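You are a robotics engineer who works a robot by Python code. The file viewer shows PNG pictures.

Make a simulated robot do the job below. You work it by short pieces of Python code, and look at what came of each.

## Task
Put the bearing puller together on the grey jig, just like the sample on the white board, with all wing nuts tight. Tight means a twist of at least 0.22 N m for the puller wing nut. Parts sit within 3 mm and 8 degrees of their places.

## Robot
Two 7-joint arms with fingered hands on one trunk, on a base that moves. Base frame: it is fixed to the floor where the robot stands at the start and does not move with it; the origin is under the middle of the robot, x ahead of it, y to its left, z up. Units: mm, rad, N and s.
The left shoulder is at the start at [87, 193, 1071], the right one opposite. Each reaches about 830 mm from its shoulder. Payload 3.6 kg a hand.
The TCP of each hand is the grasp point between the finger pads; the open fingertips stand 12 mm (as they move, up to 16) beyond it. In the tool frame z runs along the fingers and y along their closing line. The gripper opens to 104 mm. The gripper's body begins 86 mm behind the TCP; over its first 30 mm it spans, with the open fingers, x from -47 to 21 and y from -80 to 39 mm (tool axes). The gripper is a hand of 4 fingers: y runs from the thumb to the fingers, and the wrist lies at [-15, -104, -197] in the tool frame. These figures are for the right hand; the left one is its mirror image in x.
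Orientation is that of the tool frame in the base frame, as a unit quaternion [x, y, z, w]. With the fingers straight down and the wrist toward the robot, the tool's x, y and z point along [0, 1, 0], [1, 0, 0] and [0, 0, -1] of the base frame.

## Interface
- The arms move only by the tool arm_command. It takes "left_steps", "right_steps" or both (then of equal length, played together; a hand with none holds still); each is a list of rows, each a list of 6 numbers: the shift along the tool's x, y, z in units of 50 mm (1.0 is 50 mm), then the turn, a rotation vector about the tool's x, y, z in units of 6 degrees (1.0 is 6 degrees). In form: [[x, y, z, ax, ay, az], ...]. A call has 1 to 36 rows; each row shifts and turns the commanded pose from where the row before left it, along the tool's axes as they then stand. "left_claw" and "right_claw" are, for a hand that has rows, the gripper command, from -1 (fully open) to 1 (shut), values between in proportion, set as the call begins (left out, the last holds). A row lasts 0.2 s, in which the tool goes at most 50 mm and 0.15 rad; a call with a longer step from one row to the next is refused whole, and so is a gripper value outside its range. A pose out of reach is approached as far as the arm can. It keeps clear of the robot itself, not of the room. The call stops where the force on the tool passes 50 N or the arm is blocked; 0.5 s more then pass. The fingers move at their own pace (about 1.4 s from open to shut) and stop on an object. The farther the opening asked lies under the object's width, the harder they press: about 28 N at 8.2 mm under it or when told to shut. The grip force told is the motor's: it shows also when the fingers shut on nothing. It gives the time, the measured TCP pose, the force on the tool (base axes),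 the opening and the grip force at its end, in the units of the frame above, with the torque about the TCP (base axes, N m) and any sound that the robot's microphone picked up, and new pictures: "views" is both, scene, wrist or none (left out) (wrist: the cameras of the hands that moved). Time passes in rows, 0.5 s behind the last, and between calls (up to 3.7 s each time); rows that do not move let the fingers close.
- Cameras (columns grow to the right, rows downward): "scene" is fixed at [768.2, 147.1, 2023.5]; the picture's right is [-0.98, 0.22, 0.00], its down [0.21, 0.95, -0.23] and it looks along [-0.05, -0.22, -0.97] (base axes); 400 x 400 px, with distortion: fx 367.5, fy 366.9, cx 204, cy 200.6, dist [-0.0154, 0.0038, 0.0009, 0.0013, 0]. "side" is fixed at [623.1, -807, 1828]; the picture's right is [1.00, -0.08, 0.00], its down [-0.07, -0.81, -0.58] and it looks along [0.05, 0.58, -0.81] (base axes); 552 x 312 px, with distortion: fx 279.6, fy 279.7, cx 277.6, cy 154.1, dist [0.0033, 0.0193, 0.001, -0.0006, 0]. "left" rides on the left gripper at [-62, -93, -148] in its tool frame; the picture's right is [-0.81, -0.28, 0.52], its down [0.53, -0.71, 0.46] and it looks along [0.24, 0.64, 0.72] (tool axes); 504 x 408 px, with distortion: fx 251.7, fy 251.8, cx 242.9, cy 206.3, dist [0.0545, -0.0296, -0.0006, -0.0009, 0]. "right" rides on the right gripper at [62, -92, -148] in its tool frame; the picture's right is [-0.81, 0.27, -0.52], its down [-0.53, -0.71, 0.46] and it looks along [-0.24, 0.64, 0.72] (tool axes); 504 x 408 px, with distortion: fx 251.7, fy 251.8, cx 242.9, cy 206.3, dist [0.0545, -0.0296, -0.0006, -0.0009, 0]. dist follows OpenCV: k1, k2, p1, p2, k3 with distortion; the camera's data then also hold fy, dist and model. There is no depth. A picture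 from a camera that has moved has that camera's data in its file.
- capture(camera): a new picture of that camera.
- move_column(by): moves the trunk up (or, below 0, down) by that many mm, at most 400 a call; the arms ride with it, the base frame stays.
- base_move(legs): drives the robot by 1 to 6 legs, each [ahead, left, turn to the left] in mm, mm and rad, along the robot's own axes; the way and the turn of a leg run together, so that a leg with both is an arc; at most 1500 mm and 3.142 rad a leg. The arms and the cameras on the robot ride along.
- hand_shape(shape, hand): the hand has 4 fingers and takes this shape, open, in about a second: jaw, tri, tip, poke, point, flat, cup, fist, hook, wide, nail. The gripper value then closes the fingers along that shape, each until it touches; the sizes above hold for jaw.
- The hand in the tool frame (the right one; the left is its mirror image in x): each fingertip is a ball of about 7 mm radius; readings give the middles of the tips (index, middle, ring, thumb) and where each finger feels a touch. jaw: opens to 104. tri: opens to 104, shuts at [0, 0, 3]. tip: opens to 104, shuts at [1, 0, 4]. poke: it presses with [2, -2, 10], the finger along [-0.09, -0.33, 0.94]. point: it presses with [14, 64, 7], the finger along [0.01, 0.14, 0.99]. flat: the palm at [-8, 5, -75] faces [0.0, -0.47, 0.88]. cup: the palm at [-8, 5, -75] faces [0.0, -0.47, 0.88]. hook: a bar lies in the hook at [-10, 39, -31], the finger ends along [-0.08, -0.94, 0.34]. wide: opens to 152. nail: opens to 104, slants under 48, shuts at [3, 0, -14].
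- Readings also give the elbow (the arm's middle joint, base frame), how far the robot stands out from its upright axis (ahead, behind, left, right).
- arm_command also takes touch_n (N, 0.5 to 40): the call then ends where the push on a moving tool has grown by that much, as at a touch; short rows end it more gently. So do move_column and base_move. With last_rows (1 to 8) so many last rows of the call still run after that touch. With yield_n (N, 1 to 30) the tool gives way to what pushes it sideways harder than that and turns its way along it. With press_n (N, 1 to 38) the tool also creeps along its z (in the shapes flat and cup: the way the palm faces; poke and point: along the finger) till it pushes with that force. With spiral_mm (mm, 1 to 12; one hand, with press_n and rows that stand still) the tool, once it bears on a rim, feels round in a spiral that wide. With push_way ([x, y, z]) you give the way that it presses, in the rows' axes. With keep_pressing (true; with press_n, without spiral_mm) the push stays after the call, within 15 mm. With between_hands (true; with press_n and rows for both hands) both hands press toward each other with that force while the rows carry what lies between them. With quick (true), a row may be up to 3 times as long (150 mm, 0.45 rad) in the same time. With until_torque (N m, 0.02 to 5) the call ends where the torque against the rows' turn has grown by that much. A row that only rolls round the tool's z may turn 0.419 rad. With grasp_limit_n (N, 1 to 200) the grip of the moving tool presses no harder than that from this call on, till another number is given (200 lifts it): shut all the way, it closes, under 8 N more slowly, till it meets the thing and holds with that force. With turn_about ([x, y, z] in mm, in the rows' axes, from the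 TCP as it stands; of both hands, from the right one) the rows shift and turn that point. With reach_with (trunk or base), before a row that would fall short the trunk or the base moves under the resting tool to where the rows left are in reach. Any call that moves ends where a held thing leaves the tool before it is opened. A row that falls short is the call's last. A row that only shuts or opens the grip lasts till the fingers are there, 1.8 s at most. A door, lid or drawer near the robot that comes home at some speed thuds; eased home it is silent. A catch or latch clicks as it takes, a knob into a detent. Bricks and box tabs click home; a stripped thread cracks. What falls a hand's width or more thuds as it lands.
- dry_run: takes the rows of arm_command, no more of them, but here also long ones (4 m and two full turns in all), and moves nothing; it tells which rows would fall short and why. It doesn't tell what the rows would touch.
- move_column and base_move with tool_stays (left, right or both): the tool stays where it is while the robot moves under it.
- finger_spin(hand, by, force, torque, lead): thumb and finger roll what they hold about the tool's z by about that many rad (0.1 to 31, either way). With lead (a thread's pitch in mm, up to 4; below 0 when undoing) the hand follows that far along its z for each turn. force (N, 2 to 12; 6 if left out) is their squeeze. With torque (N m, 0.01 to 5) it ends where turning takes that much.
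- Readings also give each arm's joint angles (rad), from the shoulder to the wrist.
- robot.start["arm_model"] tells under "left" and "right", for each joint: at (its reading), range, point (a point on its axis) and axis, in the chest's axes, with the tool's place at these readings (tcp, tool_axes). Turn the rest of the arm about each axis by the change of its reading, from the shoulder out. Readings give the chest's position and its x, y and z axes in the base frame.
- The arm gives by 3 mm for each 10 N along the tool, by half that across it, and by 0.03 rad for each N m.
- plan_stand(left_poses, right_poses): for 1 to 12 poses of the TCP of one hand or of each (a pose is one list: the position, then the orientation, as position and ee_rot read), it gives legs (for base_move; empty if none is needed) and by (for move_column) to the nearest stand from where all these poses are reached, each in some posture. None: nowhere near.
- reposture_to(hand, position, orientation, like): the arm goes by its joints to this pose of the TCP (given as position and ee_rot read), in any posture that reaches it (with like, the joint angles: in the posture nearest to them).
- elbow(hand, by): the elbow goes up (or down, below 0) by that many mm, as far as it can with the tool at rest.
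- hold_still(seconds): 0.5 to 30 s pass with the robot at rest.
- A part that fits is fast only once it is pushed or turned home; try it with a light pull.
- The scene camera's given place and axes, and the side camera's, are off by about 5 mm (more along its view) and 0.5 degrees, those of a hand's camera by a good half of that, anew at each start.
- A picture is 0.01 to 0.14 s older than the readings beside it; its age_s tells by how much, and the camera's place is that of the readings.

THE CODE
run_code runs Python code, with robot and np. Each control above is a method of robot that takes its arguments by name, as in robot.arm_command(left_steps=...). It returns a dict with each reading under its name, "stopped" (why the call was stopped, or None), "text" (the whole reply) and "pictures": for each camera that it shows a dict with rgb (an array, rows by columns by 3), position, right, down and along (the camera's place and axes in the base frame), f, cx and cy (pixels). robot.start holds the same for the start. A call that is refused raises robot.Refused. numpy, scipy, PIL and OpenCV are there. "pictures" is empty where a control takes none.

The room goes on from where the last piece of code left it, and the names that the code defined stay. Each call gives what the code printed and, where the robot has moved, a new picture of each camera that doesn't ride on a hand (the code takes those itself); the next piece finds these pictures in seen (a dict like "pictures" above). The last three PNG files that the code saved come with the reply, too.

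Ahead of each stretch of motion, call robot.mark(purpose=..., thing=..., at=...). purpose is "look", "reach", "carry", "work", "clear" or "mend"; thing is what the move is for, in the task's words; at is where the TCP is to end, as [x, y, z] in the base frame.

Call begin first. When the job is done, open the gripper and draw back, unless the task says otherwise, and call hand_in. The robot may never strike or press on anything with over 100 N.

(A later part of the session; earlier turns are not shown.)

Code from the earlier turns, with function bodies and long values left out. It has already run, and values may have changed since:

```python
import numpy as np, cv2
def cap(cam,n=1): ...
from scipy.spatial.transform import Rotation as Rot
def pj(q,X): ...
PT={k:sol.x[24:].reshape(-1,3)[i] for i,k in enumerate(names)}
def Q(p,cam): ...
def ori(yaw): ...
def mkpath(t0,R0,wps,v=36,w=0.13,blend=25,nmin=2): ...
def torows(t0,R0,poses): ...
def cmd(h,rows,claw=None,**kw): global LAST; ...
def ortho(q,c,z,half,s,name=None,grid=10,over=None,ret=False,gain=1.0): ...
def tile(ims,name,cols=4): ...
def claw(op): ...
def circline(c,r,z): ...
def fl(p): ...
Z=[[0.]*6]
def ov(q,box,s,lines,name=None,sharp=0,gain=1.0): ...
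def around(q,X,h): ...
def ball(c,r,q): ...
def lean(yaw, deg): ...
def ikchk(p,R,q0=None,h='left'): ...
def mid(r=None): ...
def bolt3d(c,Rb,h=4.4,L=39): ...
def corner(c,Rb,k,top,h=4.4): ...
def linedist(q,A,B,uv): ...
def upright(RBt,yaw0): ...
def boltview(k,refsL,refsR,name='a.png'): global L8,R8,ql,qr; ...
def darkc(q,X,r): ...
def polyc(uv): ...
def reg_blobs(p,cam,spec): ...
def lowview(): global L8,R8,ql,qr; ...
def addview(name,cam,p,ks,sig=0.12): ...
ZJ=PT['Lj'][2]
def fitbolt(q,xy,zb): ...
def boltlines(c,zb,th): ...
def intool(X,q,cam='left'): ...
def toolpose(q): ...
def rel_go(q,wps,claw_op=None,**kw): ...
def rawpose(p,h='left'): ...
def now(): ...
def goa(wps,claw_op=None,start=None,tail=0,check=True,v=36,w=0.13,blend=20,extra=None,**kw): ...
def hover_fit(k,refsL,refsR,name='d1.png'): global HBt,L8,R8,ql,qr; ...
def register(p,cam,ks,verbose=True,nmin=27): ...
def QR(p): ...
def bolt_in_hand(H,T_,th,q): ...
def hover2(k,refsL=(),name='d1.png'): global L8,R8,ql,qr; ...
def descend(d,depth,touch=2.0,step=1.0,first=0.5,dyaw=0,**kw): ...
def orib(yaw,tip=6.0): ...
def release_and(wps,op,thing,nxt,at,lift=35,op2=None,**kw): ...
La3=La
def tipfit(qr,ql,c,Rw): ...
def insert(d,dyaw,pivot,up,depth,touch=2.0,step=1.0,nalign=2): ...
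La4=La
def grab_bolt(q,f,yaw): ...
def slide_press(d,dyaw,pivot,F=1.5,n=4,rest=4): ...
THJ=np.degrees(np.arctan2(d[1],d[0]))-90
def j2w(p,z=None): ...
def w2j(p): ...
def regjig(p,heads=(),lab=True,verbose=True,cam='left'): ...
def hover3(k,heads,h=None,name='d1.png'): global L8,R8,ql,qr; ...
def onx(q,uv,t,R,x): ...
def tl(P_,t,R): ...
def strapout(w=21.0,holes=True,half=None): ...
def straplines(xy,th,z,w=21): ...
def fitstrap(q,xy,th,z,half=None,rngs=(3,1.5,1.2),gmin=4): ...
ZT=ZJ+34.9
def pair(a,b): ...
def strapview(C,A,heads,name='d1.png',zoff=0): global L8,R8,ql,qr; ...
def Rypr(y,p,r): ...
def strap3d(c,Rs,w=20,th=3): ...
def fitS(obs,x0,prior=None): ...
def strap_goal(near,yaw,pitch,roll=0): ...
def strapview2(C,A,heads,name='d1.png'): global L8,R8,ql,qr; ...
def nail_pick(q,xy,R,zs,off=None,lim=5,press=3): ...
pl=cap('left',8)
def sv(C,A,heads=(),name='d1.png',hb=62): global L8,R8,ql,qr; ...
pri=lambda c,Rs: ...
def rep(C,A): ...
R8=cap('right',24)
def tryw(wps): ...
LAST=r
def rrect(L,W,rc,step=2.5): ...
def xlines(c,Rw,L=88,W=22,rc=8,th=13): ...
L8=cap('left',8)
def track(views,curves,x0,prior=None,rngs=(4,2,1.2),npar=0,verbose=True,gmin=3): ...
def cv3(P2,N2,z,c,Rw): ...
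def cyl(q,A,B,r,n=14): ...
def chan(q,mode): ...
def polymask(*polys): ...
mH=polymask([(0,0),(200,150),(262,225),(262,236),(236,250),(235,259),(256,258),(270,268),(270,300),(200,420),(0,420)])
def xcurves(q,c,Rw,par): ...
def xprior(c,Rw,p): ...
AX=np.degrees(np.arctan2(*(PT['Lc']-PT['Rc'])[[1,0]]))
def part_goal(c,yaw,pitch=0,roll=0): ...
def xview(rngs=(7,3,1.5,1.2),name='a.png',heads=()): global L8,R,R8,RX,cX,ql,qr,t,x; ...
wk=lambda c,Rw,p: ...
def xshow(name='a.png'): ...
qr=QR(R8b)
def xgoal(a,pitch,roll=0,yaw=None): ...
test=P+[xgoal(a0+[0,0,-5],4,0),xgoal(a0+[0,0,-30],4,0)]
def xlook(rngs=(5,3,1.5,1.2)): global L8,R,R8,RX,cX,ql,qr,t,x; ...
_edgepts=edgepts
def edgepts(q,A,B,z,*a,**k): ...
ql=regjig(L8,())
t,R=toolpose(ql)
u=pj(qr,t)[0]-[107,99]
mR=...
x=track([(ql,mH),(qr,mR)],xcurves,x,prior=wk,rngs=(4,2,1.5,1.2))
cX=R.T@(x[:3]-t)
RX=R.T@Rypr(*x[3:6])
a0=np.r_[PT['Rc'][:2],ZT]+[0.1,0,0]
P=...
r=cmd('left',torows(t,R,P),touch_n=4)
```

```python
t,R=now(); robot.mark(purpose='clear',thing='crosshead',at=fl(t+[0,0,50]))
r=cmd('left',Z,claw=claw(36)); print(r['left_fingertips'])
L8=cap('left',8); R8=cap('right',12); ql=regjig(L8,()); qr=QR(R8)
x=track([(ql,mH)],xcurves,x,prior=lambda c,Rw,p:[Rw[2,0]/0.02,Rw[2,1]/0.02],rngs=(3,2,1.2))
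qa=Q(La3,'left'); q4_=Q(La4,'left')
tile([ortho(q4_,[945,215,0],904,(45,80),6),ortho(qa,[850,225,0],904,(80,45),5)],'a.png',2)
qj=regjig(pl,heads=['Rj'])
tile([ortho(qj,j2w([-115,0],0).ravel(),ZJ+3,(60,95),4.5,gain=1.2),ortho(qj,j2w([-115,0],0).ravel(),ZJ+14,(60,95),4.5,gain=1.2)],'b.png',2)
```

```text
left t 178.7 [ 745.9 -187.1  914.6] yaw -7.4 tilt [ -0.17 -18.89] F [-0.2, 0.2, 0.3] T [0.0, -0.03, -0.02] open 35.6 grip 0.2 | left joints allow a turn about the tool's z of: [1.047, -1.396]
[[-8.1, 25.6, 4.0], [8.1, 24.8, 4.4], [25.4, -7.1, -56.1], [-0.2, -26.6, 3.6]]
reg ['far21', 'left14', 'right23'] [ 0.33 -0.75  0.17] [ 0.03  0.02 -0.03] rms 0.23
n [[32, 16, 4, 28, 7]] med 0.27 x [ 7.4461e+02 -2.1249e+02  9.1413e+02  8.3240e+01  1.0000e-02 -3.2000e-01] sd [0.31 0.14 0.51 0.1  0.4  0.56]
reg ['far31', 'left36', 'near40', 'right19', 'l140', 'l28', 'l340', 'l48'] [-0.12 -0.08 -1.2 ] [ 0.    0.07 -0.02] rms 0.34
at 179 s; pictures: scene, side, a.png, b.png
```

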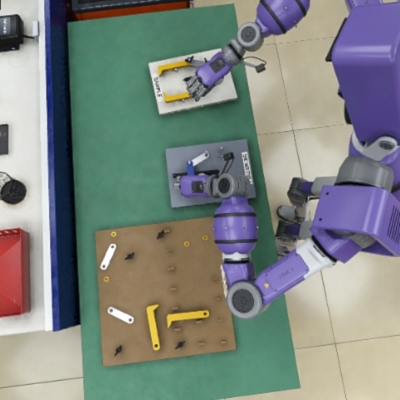

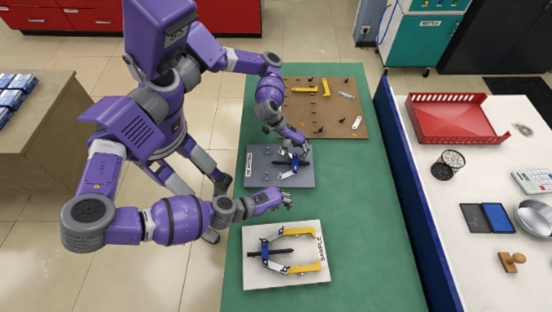

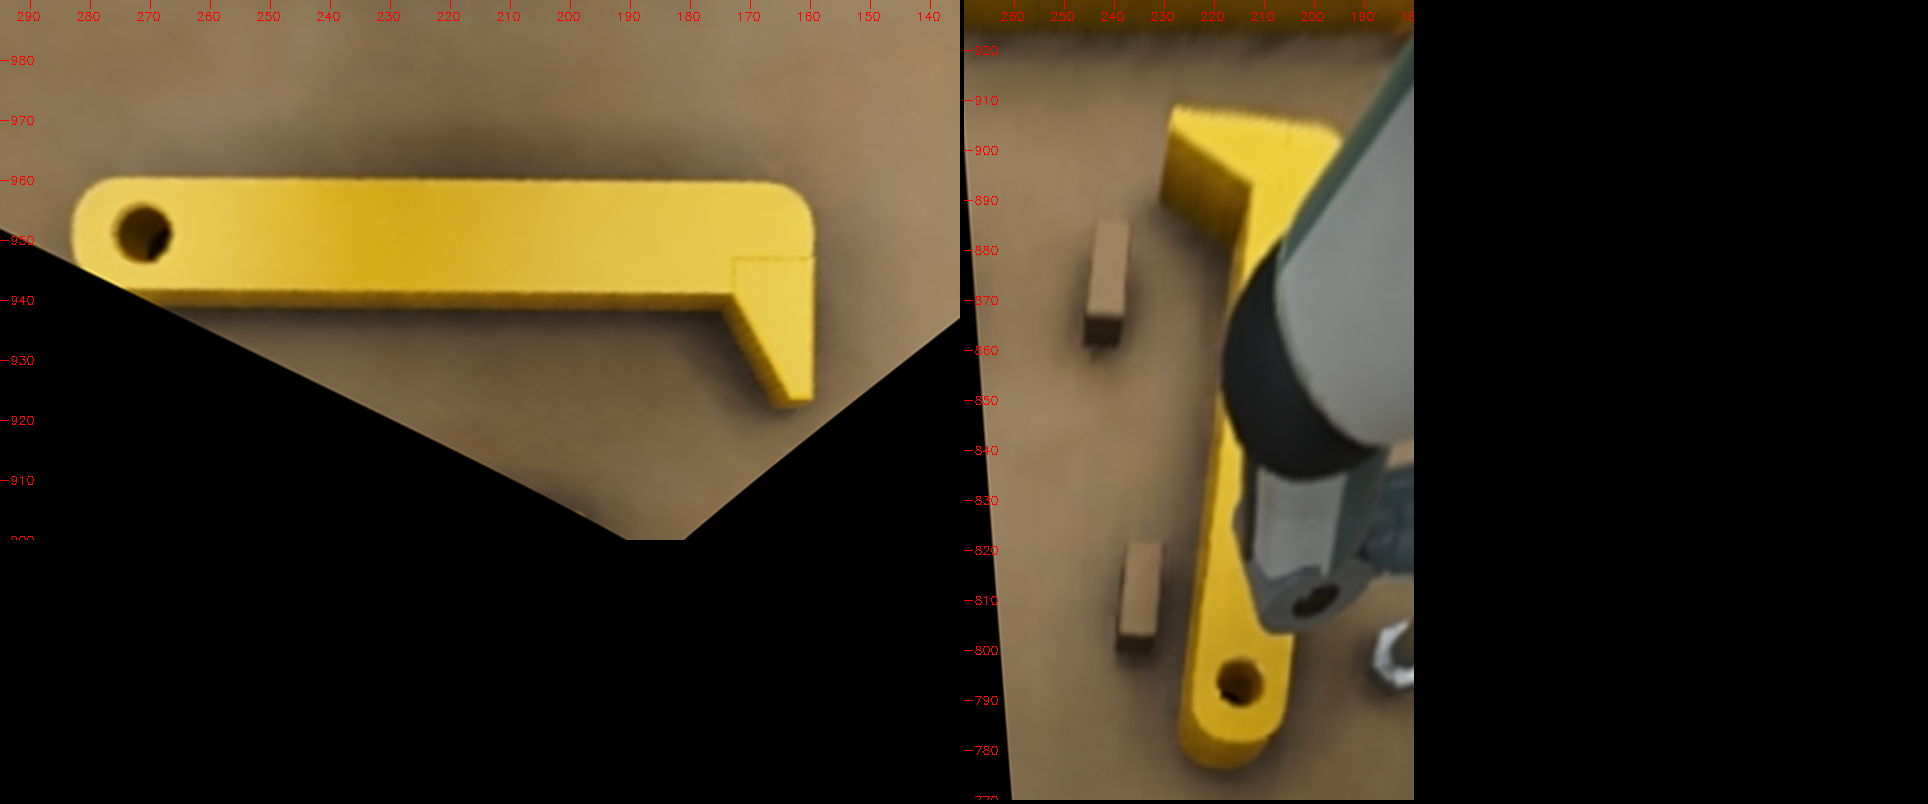

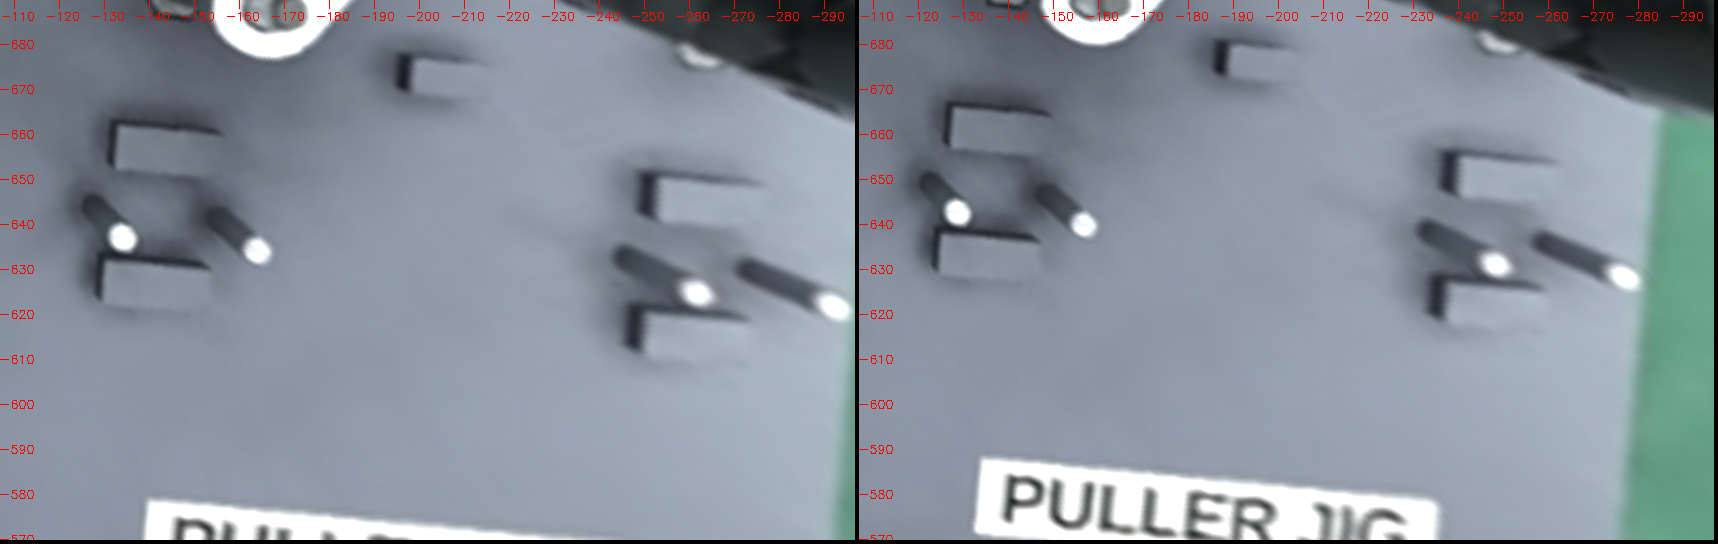

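```python
JW=18.5
def jawpoly(sg):  # origin hole, x to the hook end, hook toward sg*y
    h=JW/2; o=[]
    for cx,cy,r_,a0 in((-3.5,h-8.5,8.5,90),(-3.5,-h+8.5,8.5,180),(103.5,-h+8.5,8.5,270)):
        o+=[(cx+r_*np.cos(a),cy+r_*np.sin(a)) for a in np.radians(a0+np.linspace(0,90,6))]
    o+=[(112,h+18),(108,h+18),(98.7,h)]
    o=np.array(o); o[:,1]*=sg; return o
def sample(o,step=3.0):
    P=[];N=[]; o2=np.r_[o,o[:1]]; ar=np.sum(o2[:-1,0]*o2[1:,1]-o2[1:,0]*o2[:-1,1])
    for a,b in zip(o2[:-1],o2[1:]):
        L=np.linalg.norm(b-a)
        if L<1: continue
        n=max(1,int(L/step)); d=(b-a)/L
        for k in range(n): P.append(a+(b-a)*(k+.5)/n); N.append(np.sign(ar)*np.array([d[1],-d[0]]))
    return np.array(P),np.array(N)
def jcurves(sg):
    P2,N2=sample(jawpoly(sg)); a=np.arange(20)*np.pi/10; N=np.c_[np.cos(a),np.sin(a)]
    return lambda q,c,Rw,par:[(*cv3(P2,N2,0,c,Rw),-1,'ye',1.0),(*cv3(N*4.75,N,0,c,Rw),1,'r',1.0)]
def jlines(c,Rw,sg):
    o=jawpoly(sg); o=np.r_[o,o[:1]]; f=lambda X:np.array(X,float)@Rw.T+c
    return [(f(np.c_[o,np.zeros(len(o))]),0),(f(np.c_[o,np.full(len(o),-13)]),3),(f(circline((0,0),4.7,0)),0)]
flat=lambda z,s=0.3:(lambda c,Rw,p:[Rw[2,0]/0.002,Rw[2,1]/0.002,(c[2]-z)/s])
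xj2=track([(q4_,None)],jcurves(-1),[951,271,904,-90.4,0,0],prior=flat(904,1))
xj1=track([(qa,None)],jcurves(1),[793.5,215,904,-6.3,0,0],prior=flat(904,1))
tile([ov(q4_,(250,255,500,408),4,jlines(xj2[:3],Rypr(*xj2[3:]),-1)),ov(qa,(150,280,320,360),5,jlines(xj1[:3],Rypr(*xj1[3:]),1))],'a.png',2)
t,R=now(); GJ=70
Rj2=ori(xj2[3]+90); pj2=np.r_[xj2[:2]+GJ*Rypr(*xj2[3:])[:2,0],0]; print(pj2)
def tryw(wps):
    rows=torows(t,R,mkpath(t,R,wps,v=90,w=0.33,blend=1)); x_=robot.dry_run(left_steps=rows); print(len(rows),x_['text'][:520].replace('\n',' | '))
dj=np.array([np.cos(np.radians(174.5)),np.sin(np.radians(174.5)),0])
tryw([(t+[0,0,45],R),(pj2+[0,0,950],Rj2),(pj2+[0,0,902],Rj2),(pj2+[0,0,960],Rj2),(PT['Rj']+GJ*dj+[0,0,65],ori(-95.5)),(PT['Rj']+GJ*dj+[0,0,15],ori(-95.5))])
pj1=np.r_[xj1[:2]+GJ*Rypr(*xj1[3:])[:2,0],0]; Rj1=ori(xj1[3]+90)
tryw([(t+[0,0,45],R),(pj1+[0,0,950],Rj1),(pj1+[0,0,902],Rj1),(pj1+[0,0,960],Rj1),(np.array([760,30,970.]),ori(-5)),(PT['Lj']+GJ*dj+[0,0,65],ori(-95.5)),(PT['Lj']+GJ*dj+[0,0,15],ori(-95.5))])
```

```text
n [[96, 20]] med 0.25 x [ 9.5115e+02  2.7121e+02  9.0392e+02 -9.0390e+01 -1.0000e-02  2.2500e+00] sd [0.06 0.07 0.18 0.05 0.11 0.56]
n [[62, 20]] med 0.57 x [ 7.9290e+02  2.1513e+02  9.0524e+02 -6.6200e+00  3.0000e-02 -1.0000e-02] sd [0.25 0.13 0.45 0.11 0.12 0.11]
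[950.66388081 201.21278544   0.        ]
16 every row is in reach | left fingertips at the last pose, as now bent (base frame): [[602.0, -285.0, 907.0], [618.0, -287.0, 907.0], [638.0, -257.0, 967.0], [615.0, -235.0, 908.0]]
19 left hand would fall short: row 13, 14, 15, 16, 17 (row 13: joint 4 at its end (1 is at the shoulder); short by 14.0 mm and 0.105 rad; another posture of the arm reaches the last pose; with reach_with the robot looks for a place from which the rows are in reach) | left fingertips at the last pose, as now bent (base frame): [[613.0, -166.0, 907.0], [629.0, -168.0, 907.0], [649.0, -137.0, 967.0], [626.0, -116.0, 908.0]]
at 179 s; pictures: scene, side
```

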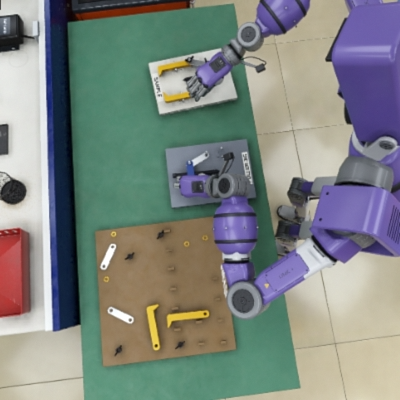

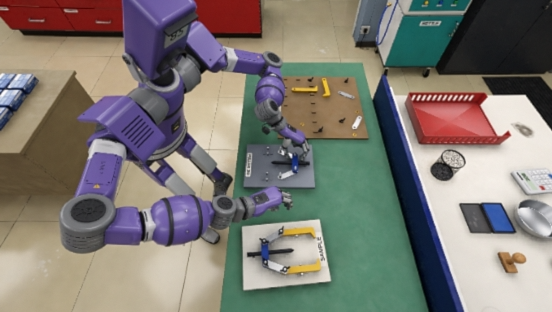

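```python
t,R=now()
robot.mark(purpose='reach',thing='right jaw',at=fl(pj2+[0,0,902.5]))
r=goa([(t+[0,0,42],R),(pj2+[-10,-20,950],Rj2),(pj2+[0,0,921],Rj2)],v=42,blend=22); print(r['left_fingertips'])
L8=cap('left',8); ql=Q(L8,'left'); t,R=toolpose(ql)
mT=polymask([(0,0),(200,140),(258,205),(258,235),(236,250),(236,272),(260,272),(273,280),(273,312),(200,420),(0,420)])
xj=track([(ql,mT)],jcurves(-1),np.r_[xj2[:2],904,xj2[3],0,0],prior=flat(904,1.5)); print(t,R.T@(xj[:3]-t))
ov(ql,(170,170,380,340),5,jlines(xj[:3],Rypr(*xj[3:]),-1),'a.png')
```

```text
left t 181.8 [953.8 198.5 920. ] yaw -0.5 tilt [-0.08 -0.08] F [-0.5, -0.7, -0.3] T [0.01, 0.01, 0.0] open 35.6 grip 0.0 | left joints allow a turn about the tool's z of: [1.571, -2.269]
[[-9.2, 24.7, 4.3], [8.1, 24.8, 4.4], [25.4, -7.1, -56.1], [-0.2, -26.6, 3.6]]
n [[43, 0]] med 0.26 x [ 9.4883e+02  2.7076e+02  9.0813e+02 -9.0590e+01 -1.0000e-02 -1.0000e-02] sd [0.85 0.18 1.15 0.27 0.11 0.11]
[953.73463321 199.57435277 921.49874136] [71.13350769 -5.72614654 13.29518657]
at 182 s; pictures: scene, side, a.png
```

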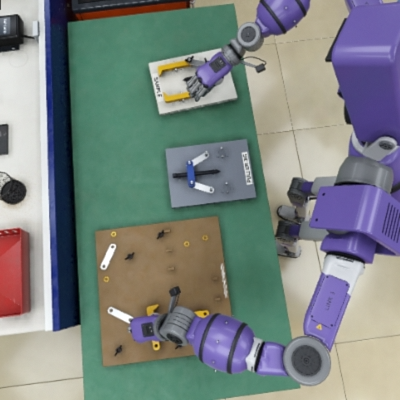

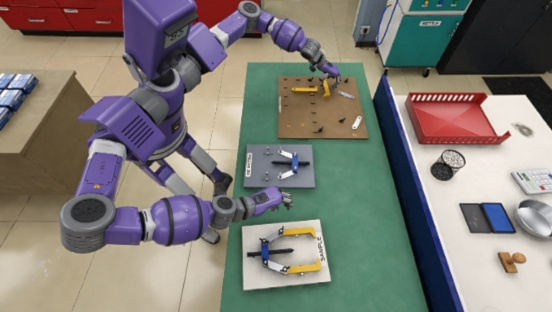

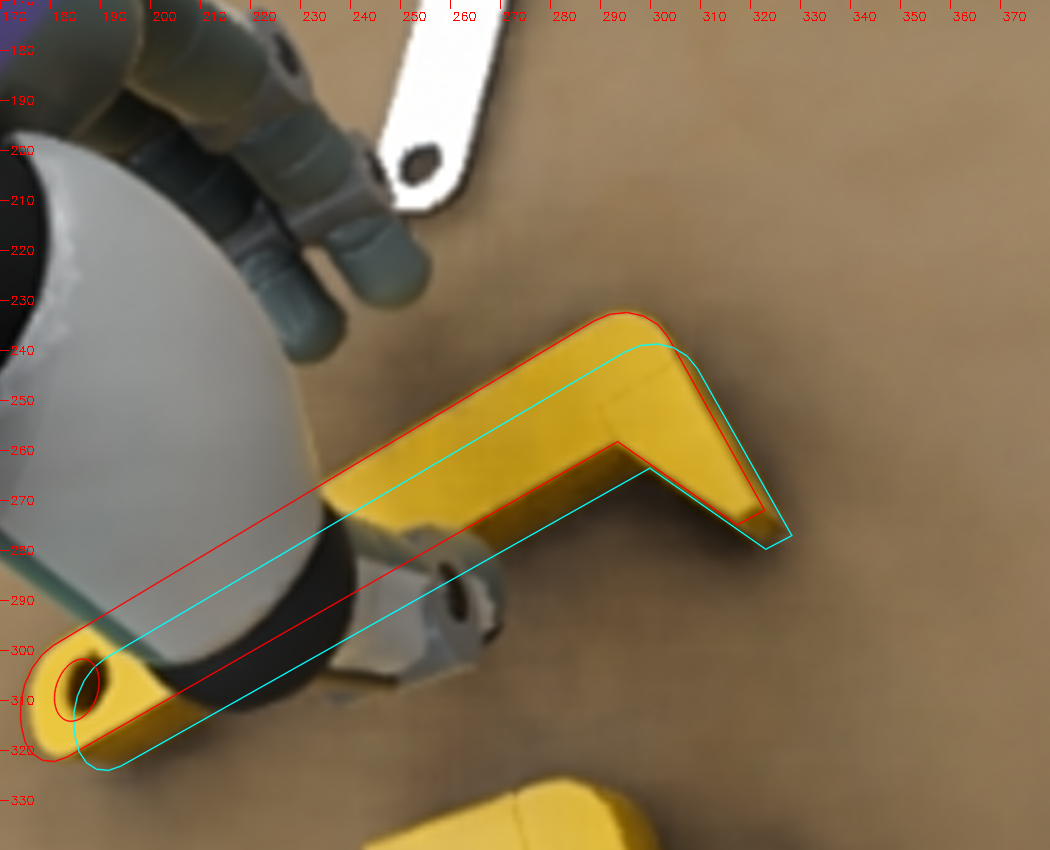

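```python
mT=polymask([(0,0),(200,140),(258,205),(258,235),(238,250),(238,270),(260,272),(273,280),(273,310),(215,316),(200,307),(186,294),(150,270),(0,270)])
xj=track([(ql,mT)],jcurves(-1),np.r_[951,271,904,xj2[3],0,0],prior=flat(904,1.5)); print(t,R.T@(xj[:3]-t))
ov(ql,(160,170,370,340),5,jlines(xj[:3],Rypr(*xj[3:]),-1),'a.png')
Rw=Rypr(*xj[3:]); g=xj[:3]+GJ*Rw[:,0]; Rn=ori(xj[3]+90); goal=g-Rn@[0,-1.0,-1.0]; print(goal,goal-t)
```

```text
n [[62, 20]] med 0.34 x [ 9.5012e+02  2.7076e+02  9.0568e+02 -9.1060e+01 -9.2000e-01  2.0000e-02] sd [0.18 0.2  0.31 0.22 0.38 0.12]
[953.73463321 199.57435277 921.49874136] [71.15625923 -4.43484762 15.73916921]
[949.81831028 200.76189453 905.80853893] [ -3.91632293   1.18754176 -15.69020243]
at 182 s; pictures: a.png
```

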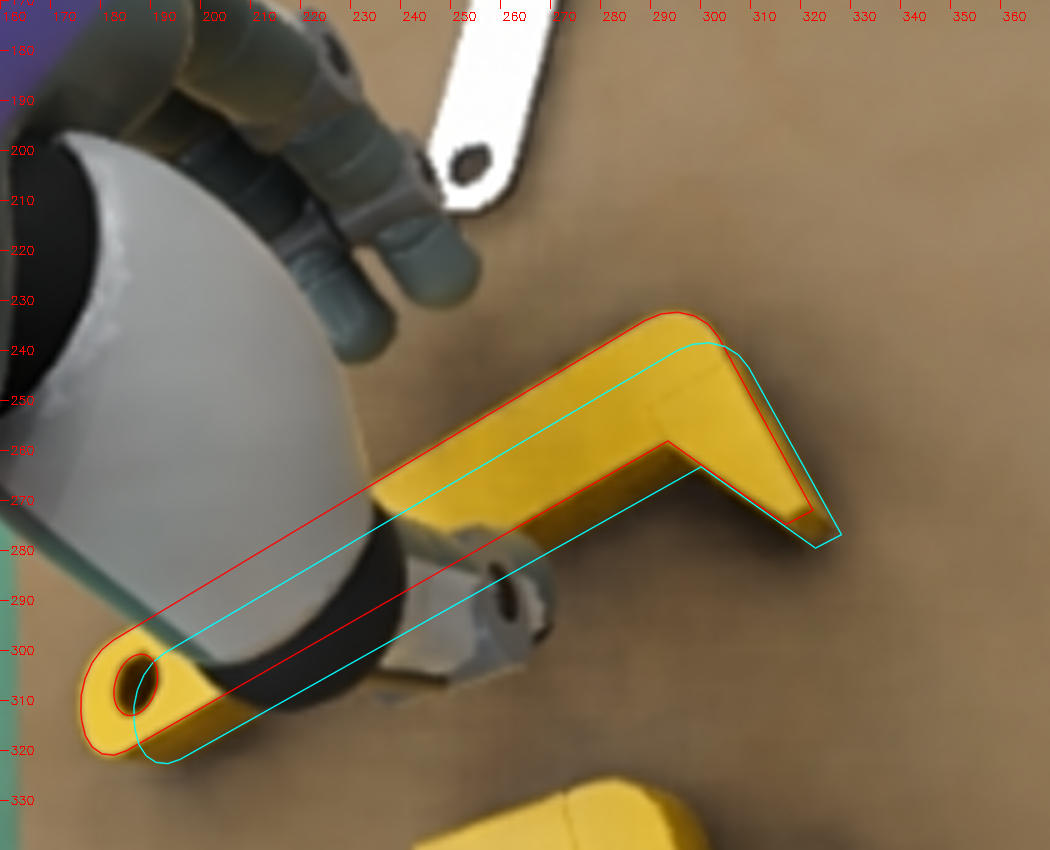

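```python
t0,R0=now(); d=np.array([-3.5,1.2,0])
r=cmd('left',torows(t0,R0,[(t0+d*u-[0,0,k],R0) for u,k in((.6,2.5),(1,6.5),(1,10.5),(1,13.5),(1,15.5),(1,16.8))]),touch_n=2)
r=cmd('left',Z*2,claw=1,grasp_limit_n=200); print(r['left_fingertips'],r.get('left_touch'))
L8=cap('left',8); ql=Q(L8,'left'); t,R=toolpose(ql)
mG=polymask([(0,0),(200,140),(266,205),(266,232),(236,248),(236,260),(256,257),(270,268),(270,300),(215,308),(198,300),(184,288),(150,265),(0,265)])
xj=track([(ql,mG)],jcurves(-1),np.r_[xj[:2],t[2]+1,xj[3],0,0],prior=flat(t[2]+1,1.5)); print(t,R.T@(xj[:3]-t))
ov(ql,(150,170,370,340),5,jlines(xj[:3],Rypr(*xj[3:]),-1),'a.png')
```

```text
left t 183.3 [947.7 202.5 903. ] yaw -0.5 tilt [0. 0.] F [-1.0, 0.5, -0.7] T [0.01, 0.03, -0.03] open 35.6 grip 0.1 | left joints allow a turn about the tool's z of: [0.175, -2.269]
left t 185.1 [947.6 202.6 902.7] yaw -0.3 tilt [0. 0.] F [-1.3, -0.6, -0.2] T [-0.01, 0.0, 0.04] open 13.0 grip 28.0 | left joints allow a turn about the tool's z of: [0.175, -2.269]
[[-8.1, 13.0, 4.1], [5.8, 13.7, 4.0], [24.9, -7.3, -61.2], [-1.7, -13.6, 3.2]] [[-8.2, 9.0, 3.8], [6.4, 8.3, 2.8], None, [-1.3, -10.3, 2.9]]
n [[50, 20]] med 0.42 x [ 9.5109e+02  2.7027e+02  9.0419e+02 -9.1720e+01 -6.0000e-02  3.0000e-02] sd [0.14 0.13 0.21 0.12 0.16 0.12]
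[949.04356862 201.66147554 902.72505124] [68.62154741  1.34886976 -1.47082527]
at 185 s; pictures: scene, side, a.png
```

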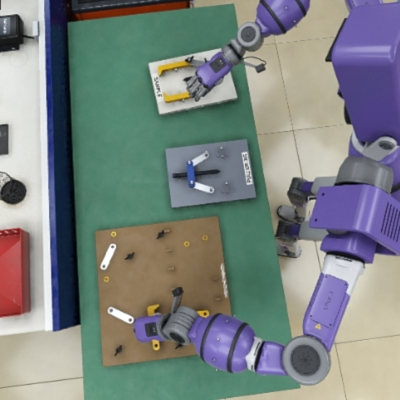

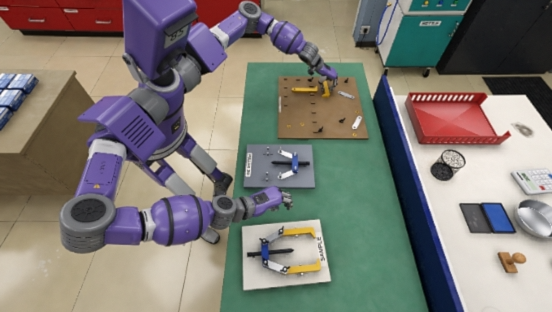

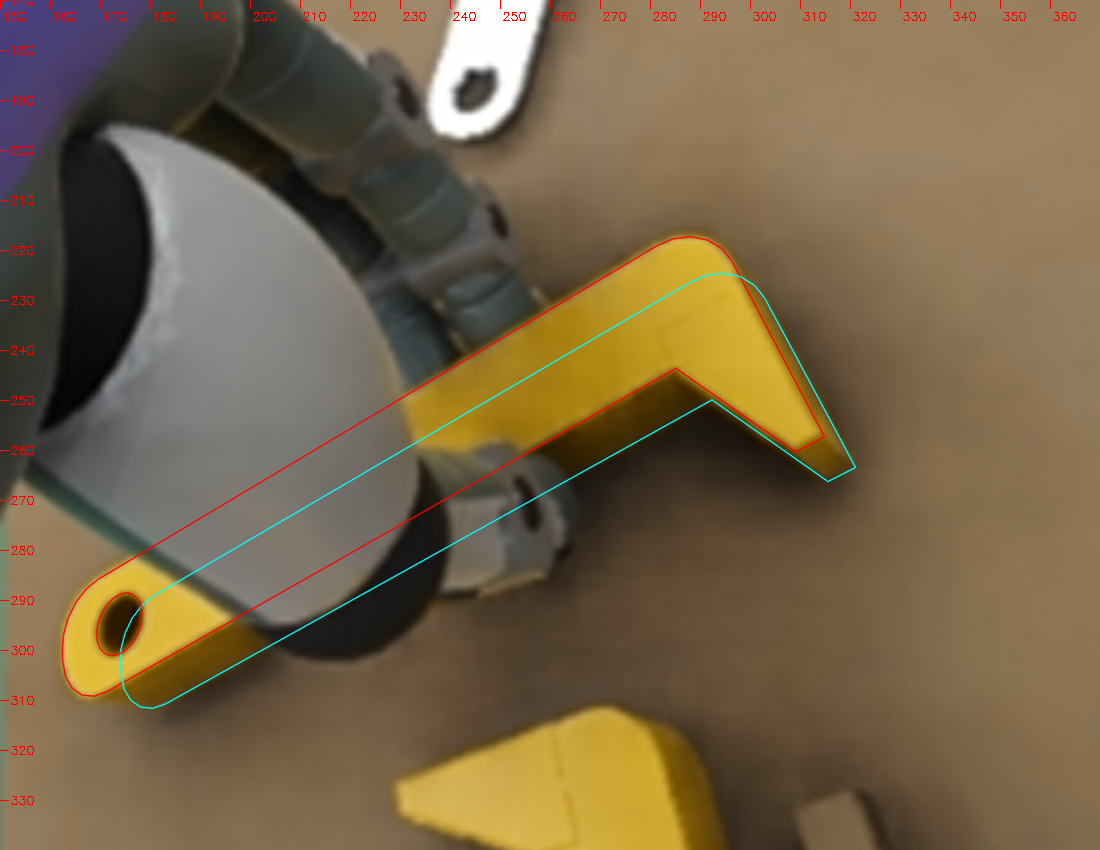

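```python
cX=R.T@(xj[:3]-t); RX=R.T@Rypr(*xj[3:]); AJ=180+THJ
pg,Rg=part_goal([*PT['Rj'][:2],ZT+13+16],AJ,3); print(pg)
robot.mark(purpose='carry',thing='right jaw',at=fl(pg-[0,0,45]))
pre=[(t+[0,0,5],R),(t+[0,0,15],R)]
poses=pre+mkpath(pre[-1][0],R,[(t+[0,-10,70],R),(np.array([800,-60,978.]),ori(-62)),(pg+[0,0,18],Rg),(pg,Rg)],v=42,w=0.14,blend=25)
rows=torows(t,R,poses); x_=robot.dry_run(left_steps=rows); print(len(rows),x_['text'][:100])
assert 'every row' in x_['text']
r=cmd('left',rows); print(r['left_fingertips'],r.get('left_touch'))
def jlook(sg,k,rngs=(6,3,1.5,1.2),new=True,both=True,mRR=None,x0=None):
    global L8,R8,ql,qr,xj,t,R,cX,RX
    if new: L8=cap('left',8); R8=cap('right',12); ql=regjig(L8,()); qr=QR(R8)
    t,R=toolpose(ql)
    if x0 is None: x0=np.r_[t+R@cX,Rot.from_matrix(R@RX).as_euler('ZYX',degrees=True)]
    gp=RX.T@(np.array([-1,-0.7,3.3])-cX)
    pri=lambda c,Rw,p:list((R.T@(c+Rw@gp-t)-[-1,-0.7,3.3])/[1.5,0.8,1.5])+[(R.T@Rw)[2,1]/0.04]
    xj=track([(ql,mG)]+([(qr,mRR)] if both else []),jcurves(sg),x0,prior=pri,rngs=rngs); c=xj[:3]; Rw=Rypr(*xj[3:])
    ls=jlines(c,Rw,sg)+[(circline(PT[k][:2],2.9,ZT),1)]
    u=pj(qr,np.r_[PT[k][:2],ZT])[0]; bx=(0,int(u[1]-60),140,int(u[1]+55))
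    tile([ov(ql,(150,195,340,345),5,ls,gain=1.1),ov(qr,bx,6.5,ls,gain=1.2,sharp=.6),ov(ql,(150,260,225,335),10,[],gain=1.3,sharp=.4),ov(qr,bx,6.5,[],gain=1.2,sharp=.6)],'a.png',2)
    print('hole bottom - tip',(c+Rw@[0,0,-13]-np.r_[PT[k][:2],ZT]).round(1),'in tool',(R.T@(c-t)).round(1),'tilt in hand',np.degrees(np.arcsin((R.T@Rw)[2,:2])).round(1))
    cX=R.T@(c-t); RX=R.T@Rw
jlook(-1,'Rj',both=False)
```

```text
[ 612.64009894 -260.52445593  956.20992913]
20 every row is in reach
left fingertips at the last pose, as now bent (base frame): [[605.0, -274.0, 9
left t 189.5 [ 612.3 -263.7  954.3] yaw -94.2 tilt [2.98 0.12] F [0.3, -0.6, -3.8] T [0.01, 0.06, -0.02] open 12.9 grip 27.3 | left joints allow a turn about the tool's z of: [3.491, -1.047]
[[-8.1, 13.0, 4.1], [11.3, 12.7, 2.4], [26.3, -3.4, -65.7], [1.1, -14.0, 2.1]] [[-7.7, 10.2, 3.9], [10.8, 9.8, 2.4], None, [0.0, -9.9, 3.2]]
reg ['far16', 'near31', 'right13', 'l138', 'l340', 'l48'] [ 0.67  0.44 -0.06] [-0.07 -0.07 -0.09] rms 0.28
n [[46, 20]] med 0.58 x [ 682.21 -266.5   954.22  176.47   -2.38   -1.62] sd [0.29 0.25 0.35 0.2  0.31 0.8 ]
hole bottom - tip [0.9 1.  8.9] in tool [69.1 -0.8  4.8] tilt in hand [-5.3  1.5]
at 189 s; pictures: scene, side, a.png
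```

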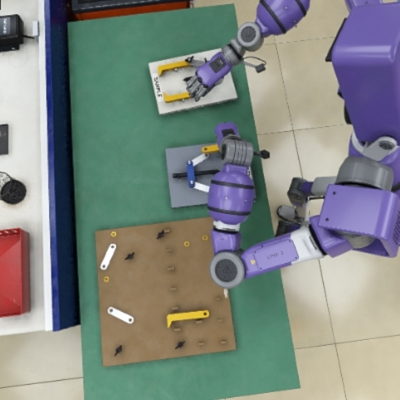

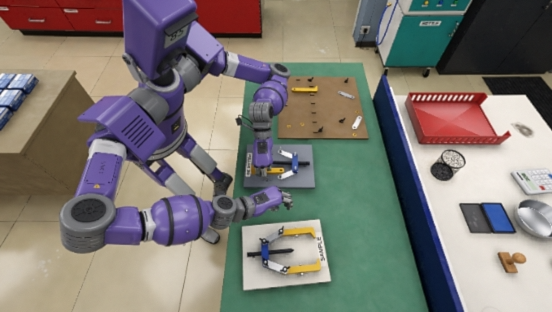

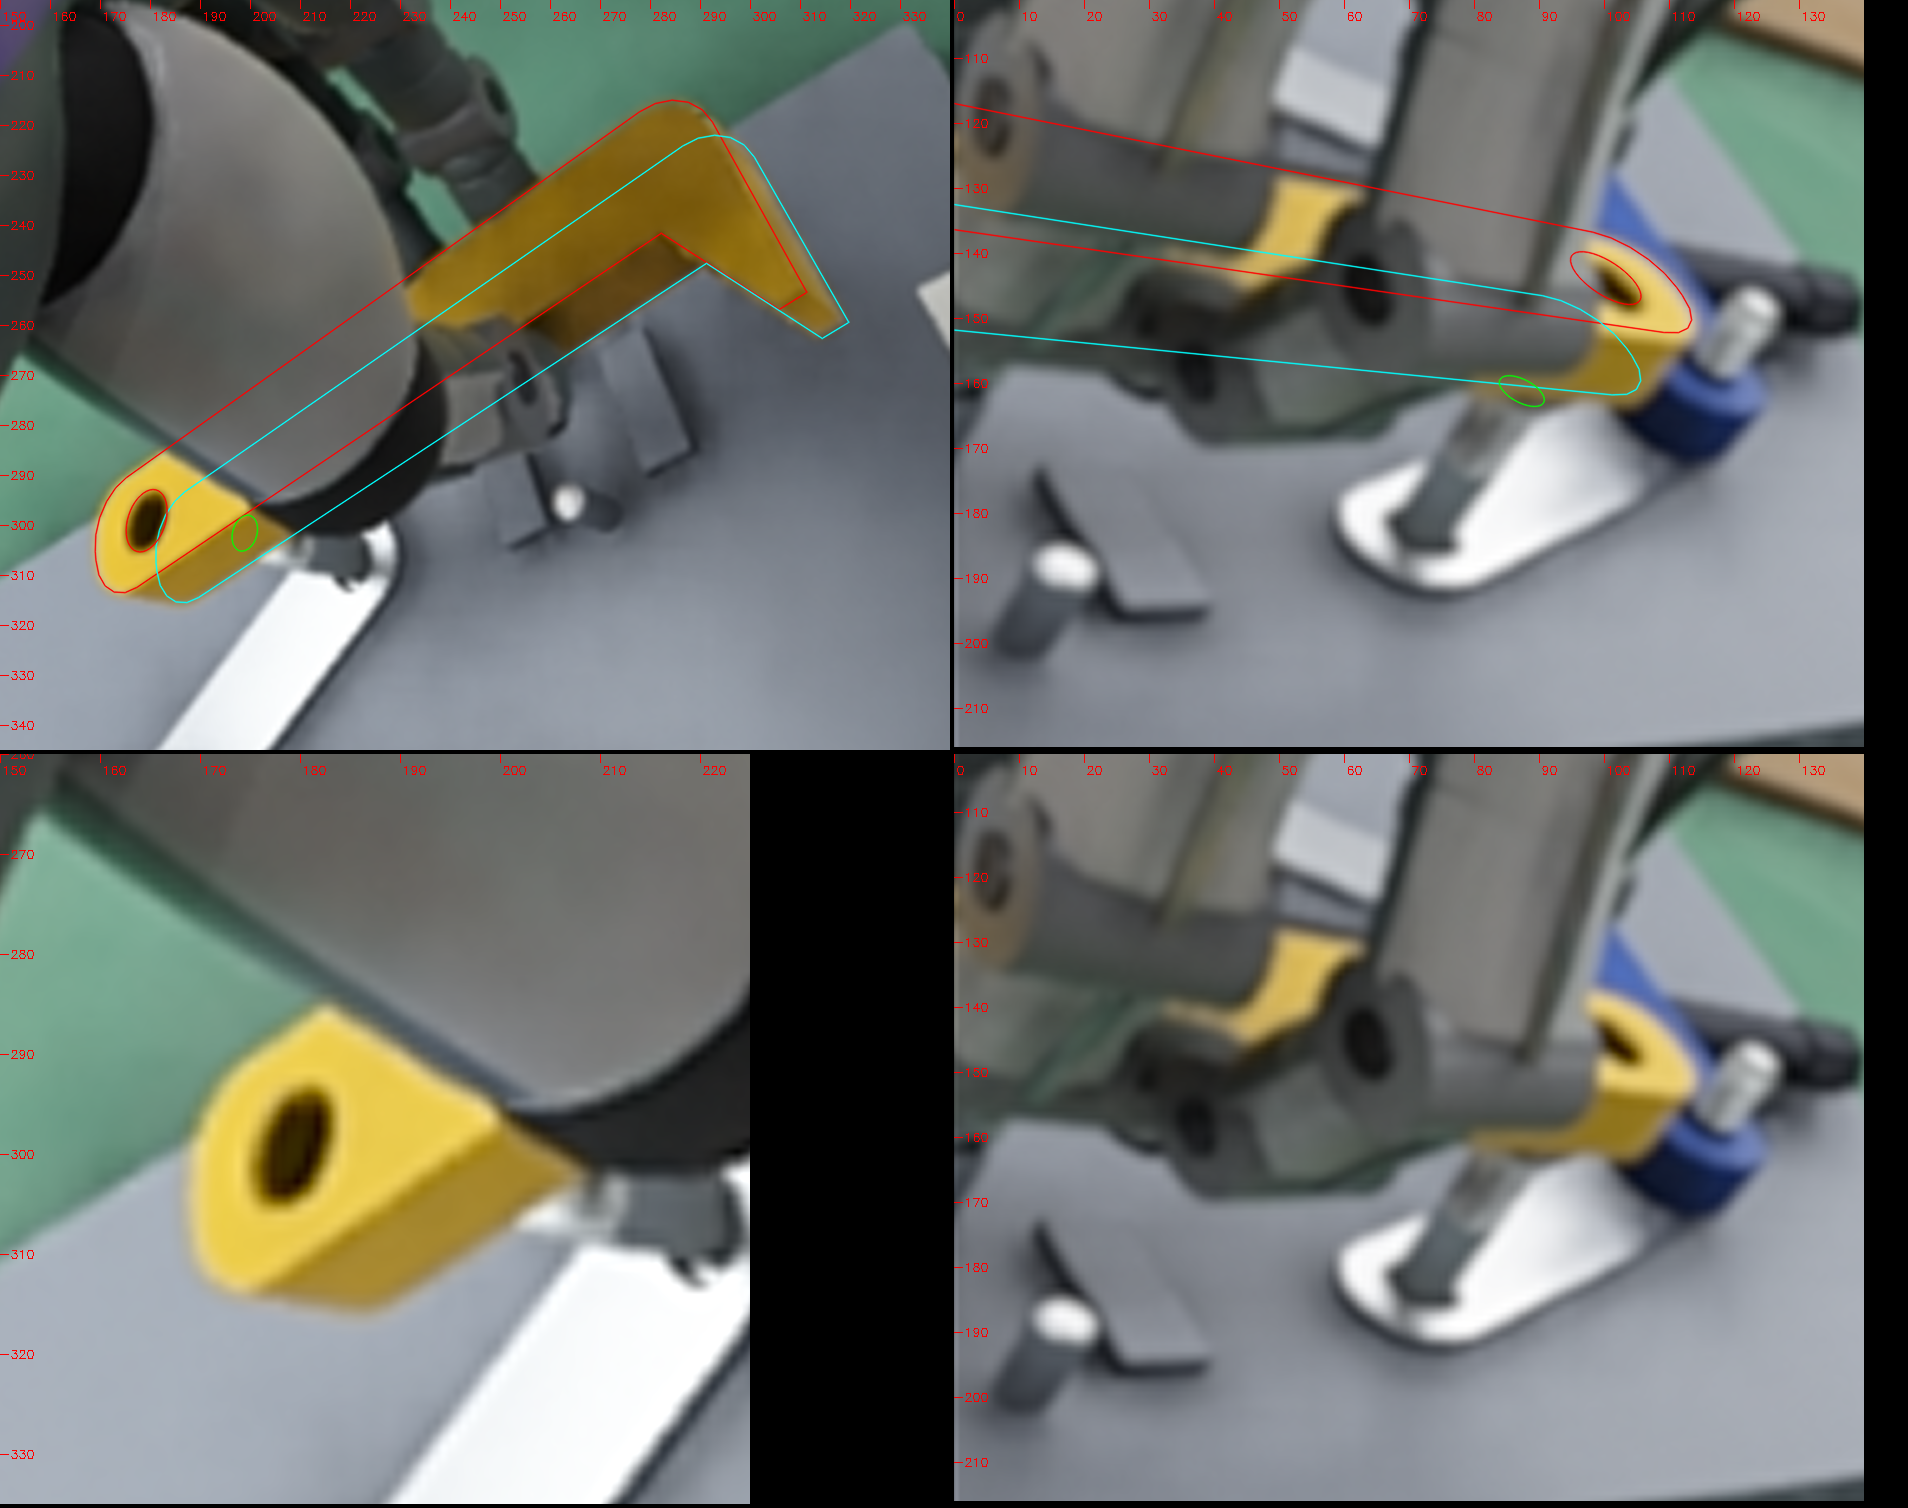

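```python
def boxmask(x0,y0,x1,y1): return lambda uv:(uv[:,0]>x0)&(uv[:,0]<x1)&(uv[:,1]>y0)&(uv[:,1]<y1)
jlook(-1,'Rj',rngs=(2.5,1.5,1.2),new=False,mRR=boxmask(100,134,118,165))
def jgoal(k,dz,pitch=0,roll=0,d=(0,0),yaw=None):
    yaw=AJ if yaw is None else yaw
    return part_goal(np.r_[PT[k][:2]+d,ZT+dz]-Rypr(yaw,pitch,roll)@[0,0,-13],yaw,pitch,roll)
P=[jgoal('Rj',7,-1.2,-0.8,(0.5,0.5),175.6),jgoal('Rj',4.5,0.3,-0.3,yaw=174.8),jgoal('Rj',3.5,0.8)]
r=cmd('left',torows(t,R,P)); print(r['left_fingertips'],r.get('left_touch'))
u0=None
jlook(-1,'Rj',rngs=(4,2,1.2),both=False)
```

```text
n [[46, 20], [13, 11]] med 0.68 x [ 682.72 -266.92  953.55  176.73   -2.03   -1.62] sd [0.15 0.12 0.16 0.18 0.26 0.78]
hole bottom - tip [1.5 0.5 8.2] in tool [69.6 -0.4  5.5] tilt in hand [-4.9  1.5]
left t 190.4 [ 611.5 -260.7  945.2] yaw -96.6 tilt [ 5.74 -1.82] F [-0.4, 0.1, -2.3] T [-0.01, 0.03, -0.01] open 12.9 grip 27.5 | left joints allow a turn about the tool's z of: [3.491, -1.047]
[[-8.1, 13.0, 4.1], [11.3, 12.7, 2.4], [26.3, -3.4, -65.7], [1.1, -14.0, 2.1]] [[-7.7, 8.4, 3.4], [10.5, 8.8, 2.2], None, [0.3, -10.5, 2.9]]
reg ['far14', 'near32', 'right14', 'l139', 'l340', 'l48'] [ 1.28  0.93 -0.81] [-0.07 -0.05 -0.02] rms 0.38
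n [[47, 20]] med 0.58 x [ 6.8079e+02 -2.6677e+02  9.4775e+02  1.7393e+02  7.0000e-01 -0.0000e+00] sd [0.33 0.3  0.36 0.27 0.38 0.86]
hole bottom - tip [0.2 0.3 2.4] in tool [69.4 -0.3  5.3] tilt in hand [-5.2  1.4]
at 190 s; pictures: scene, side, a.png
```

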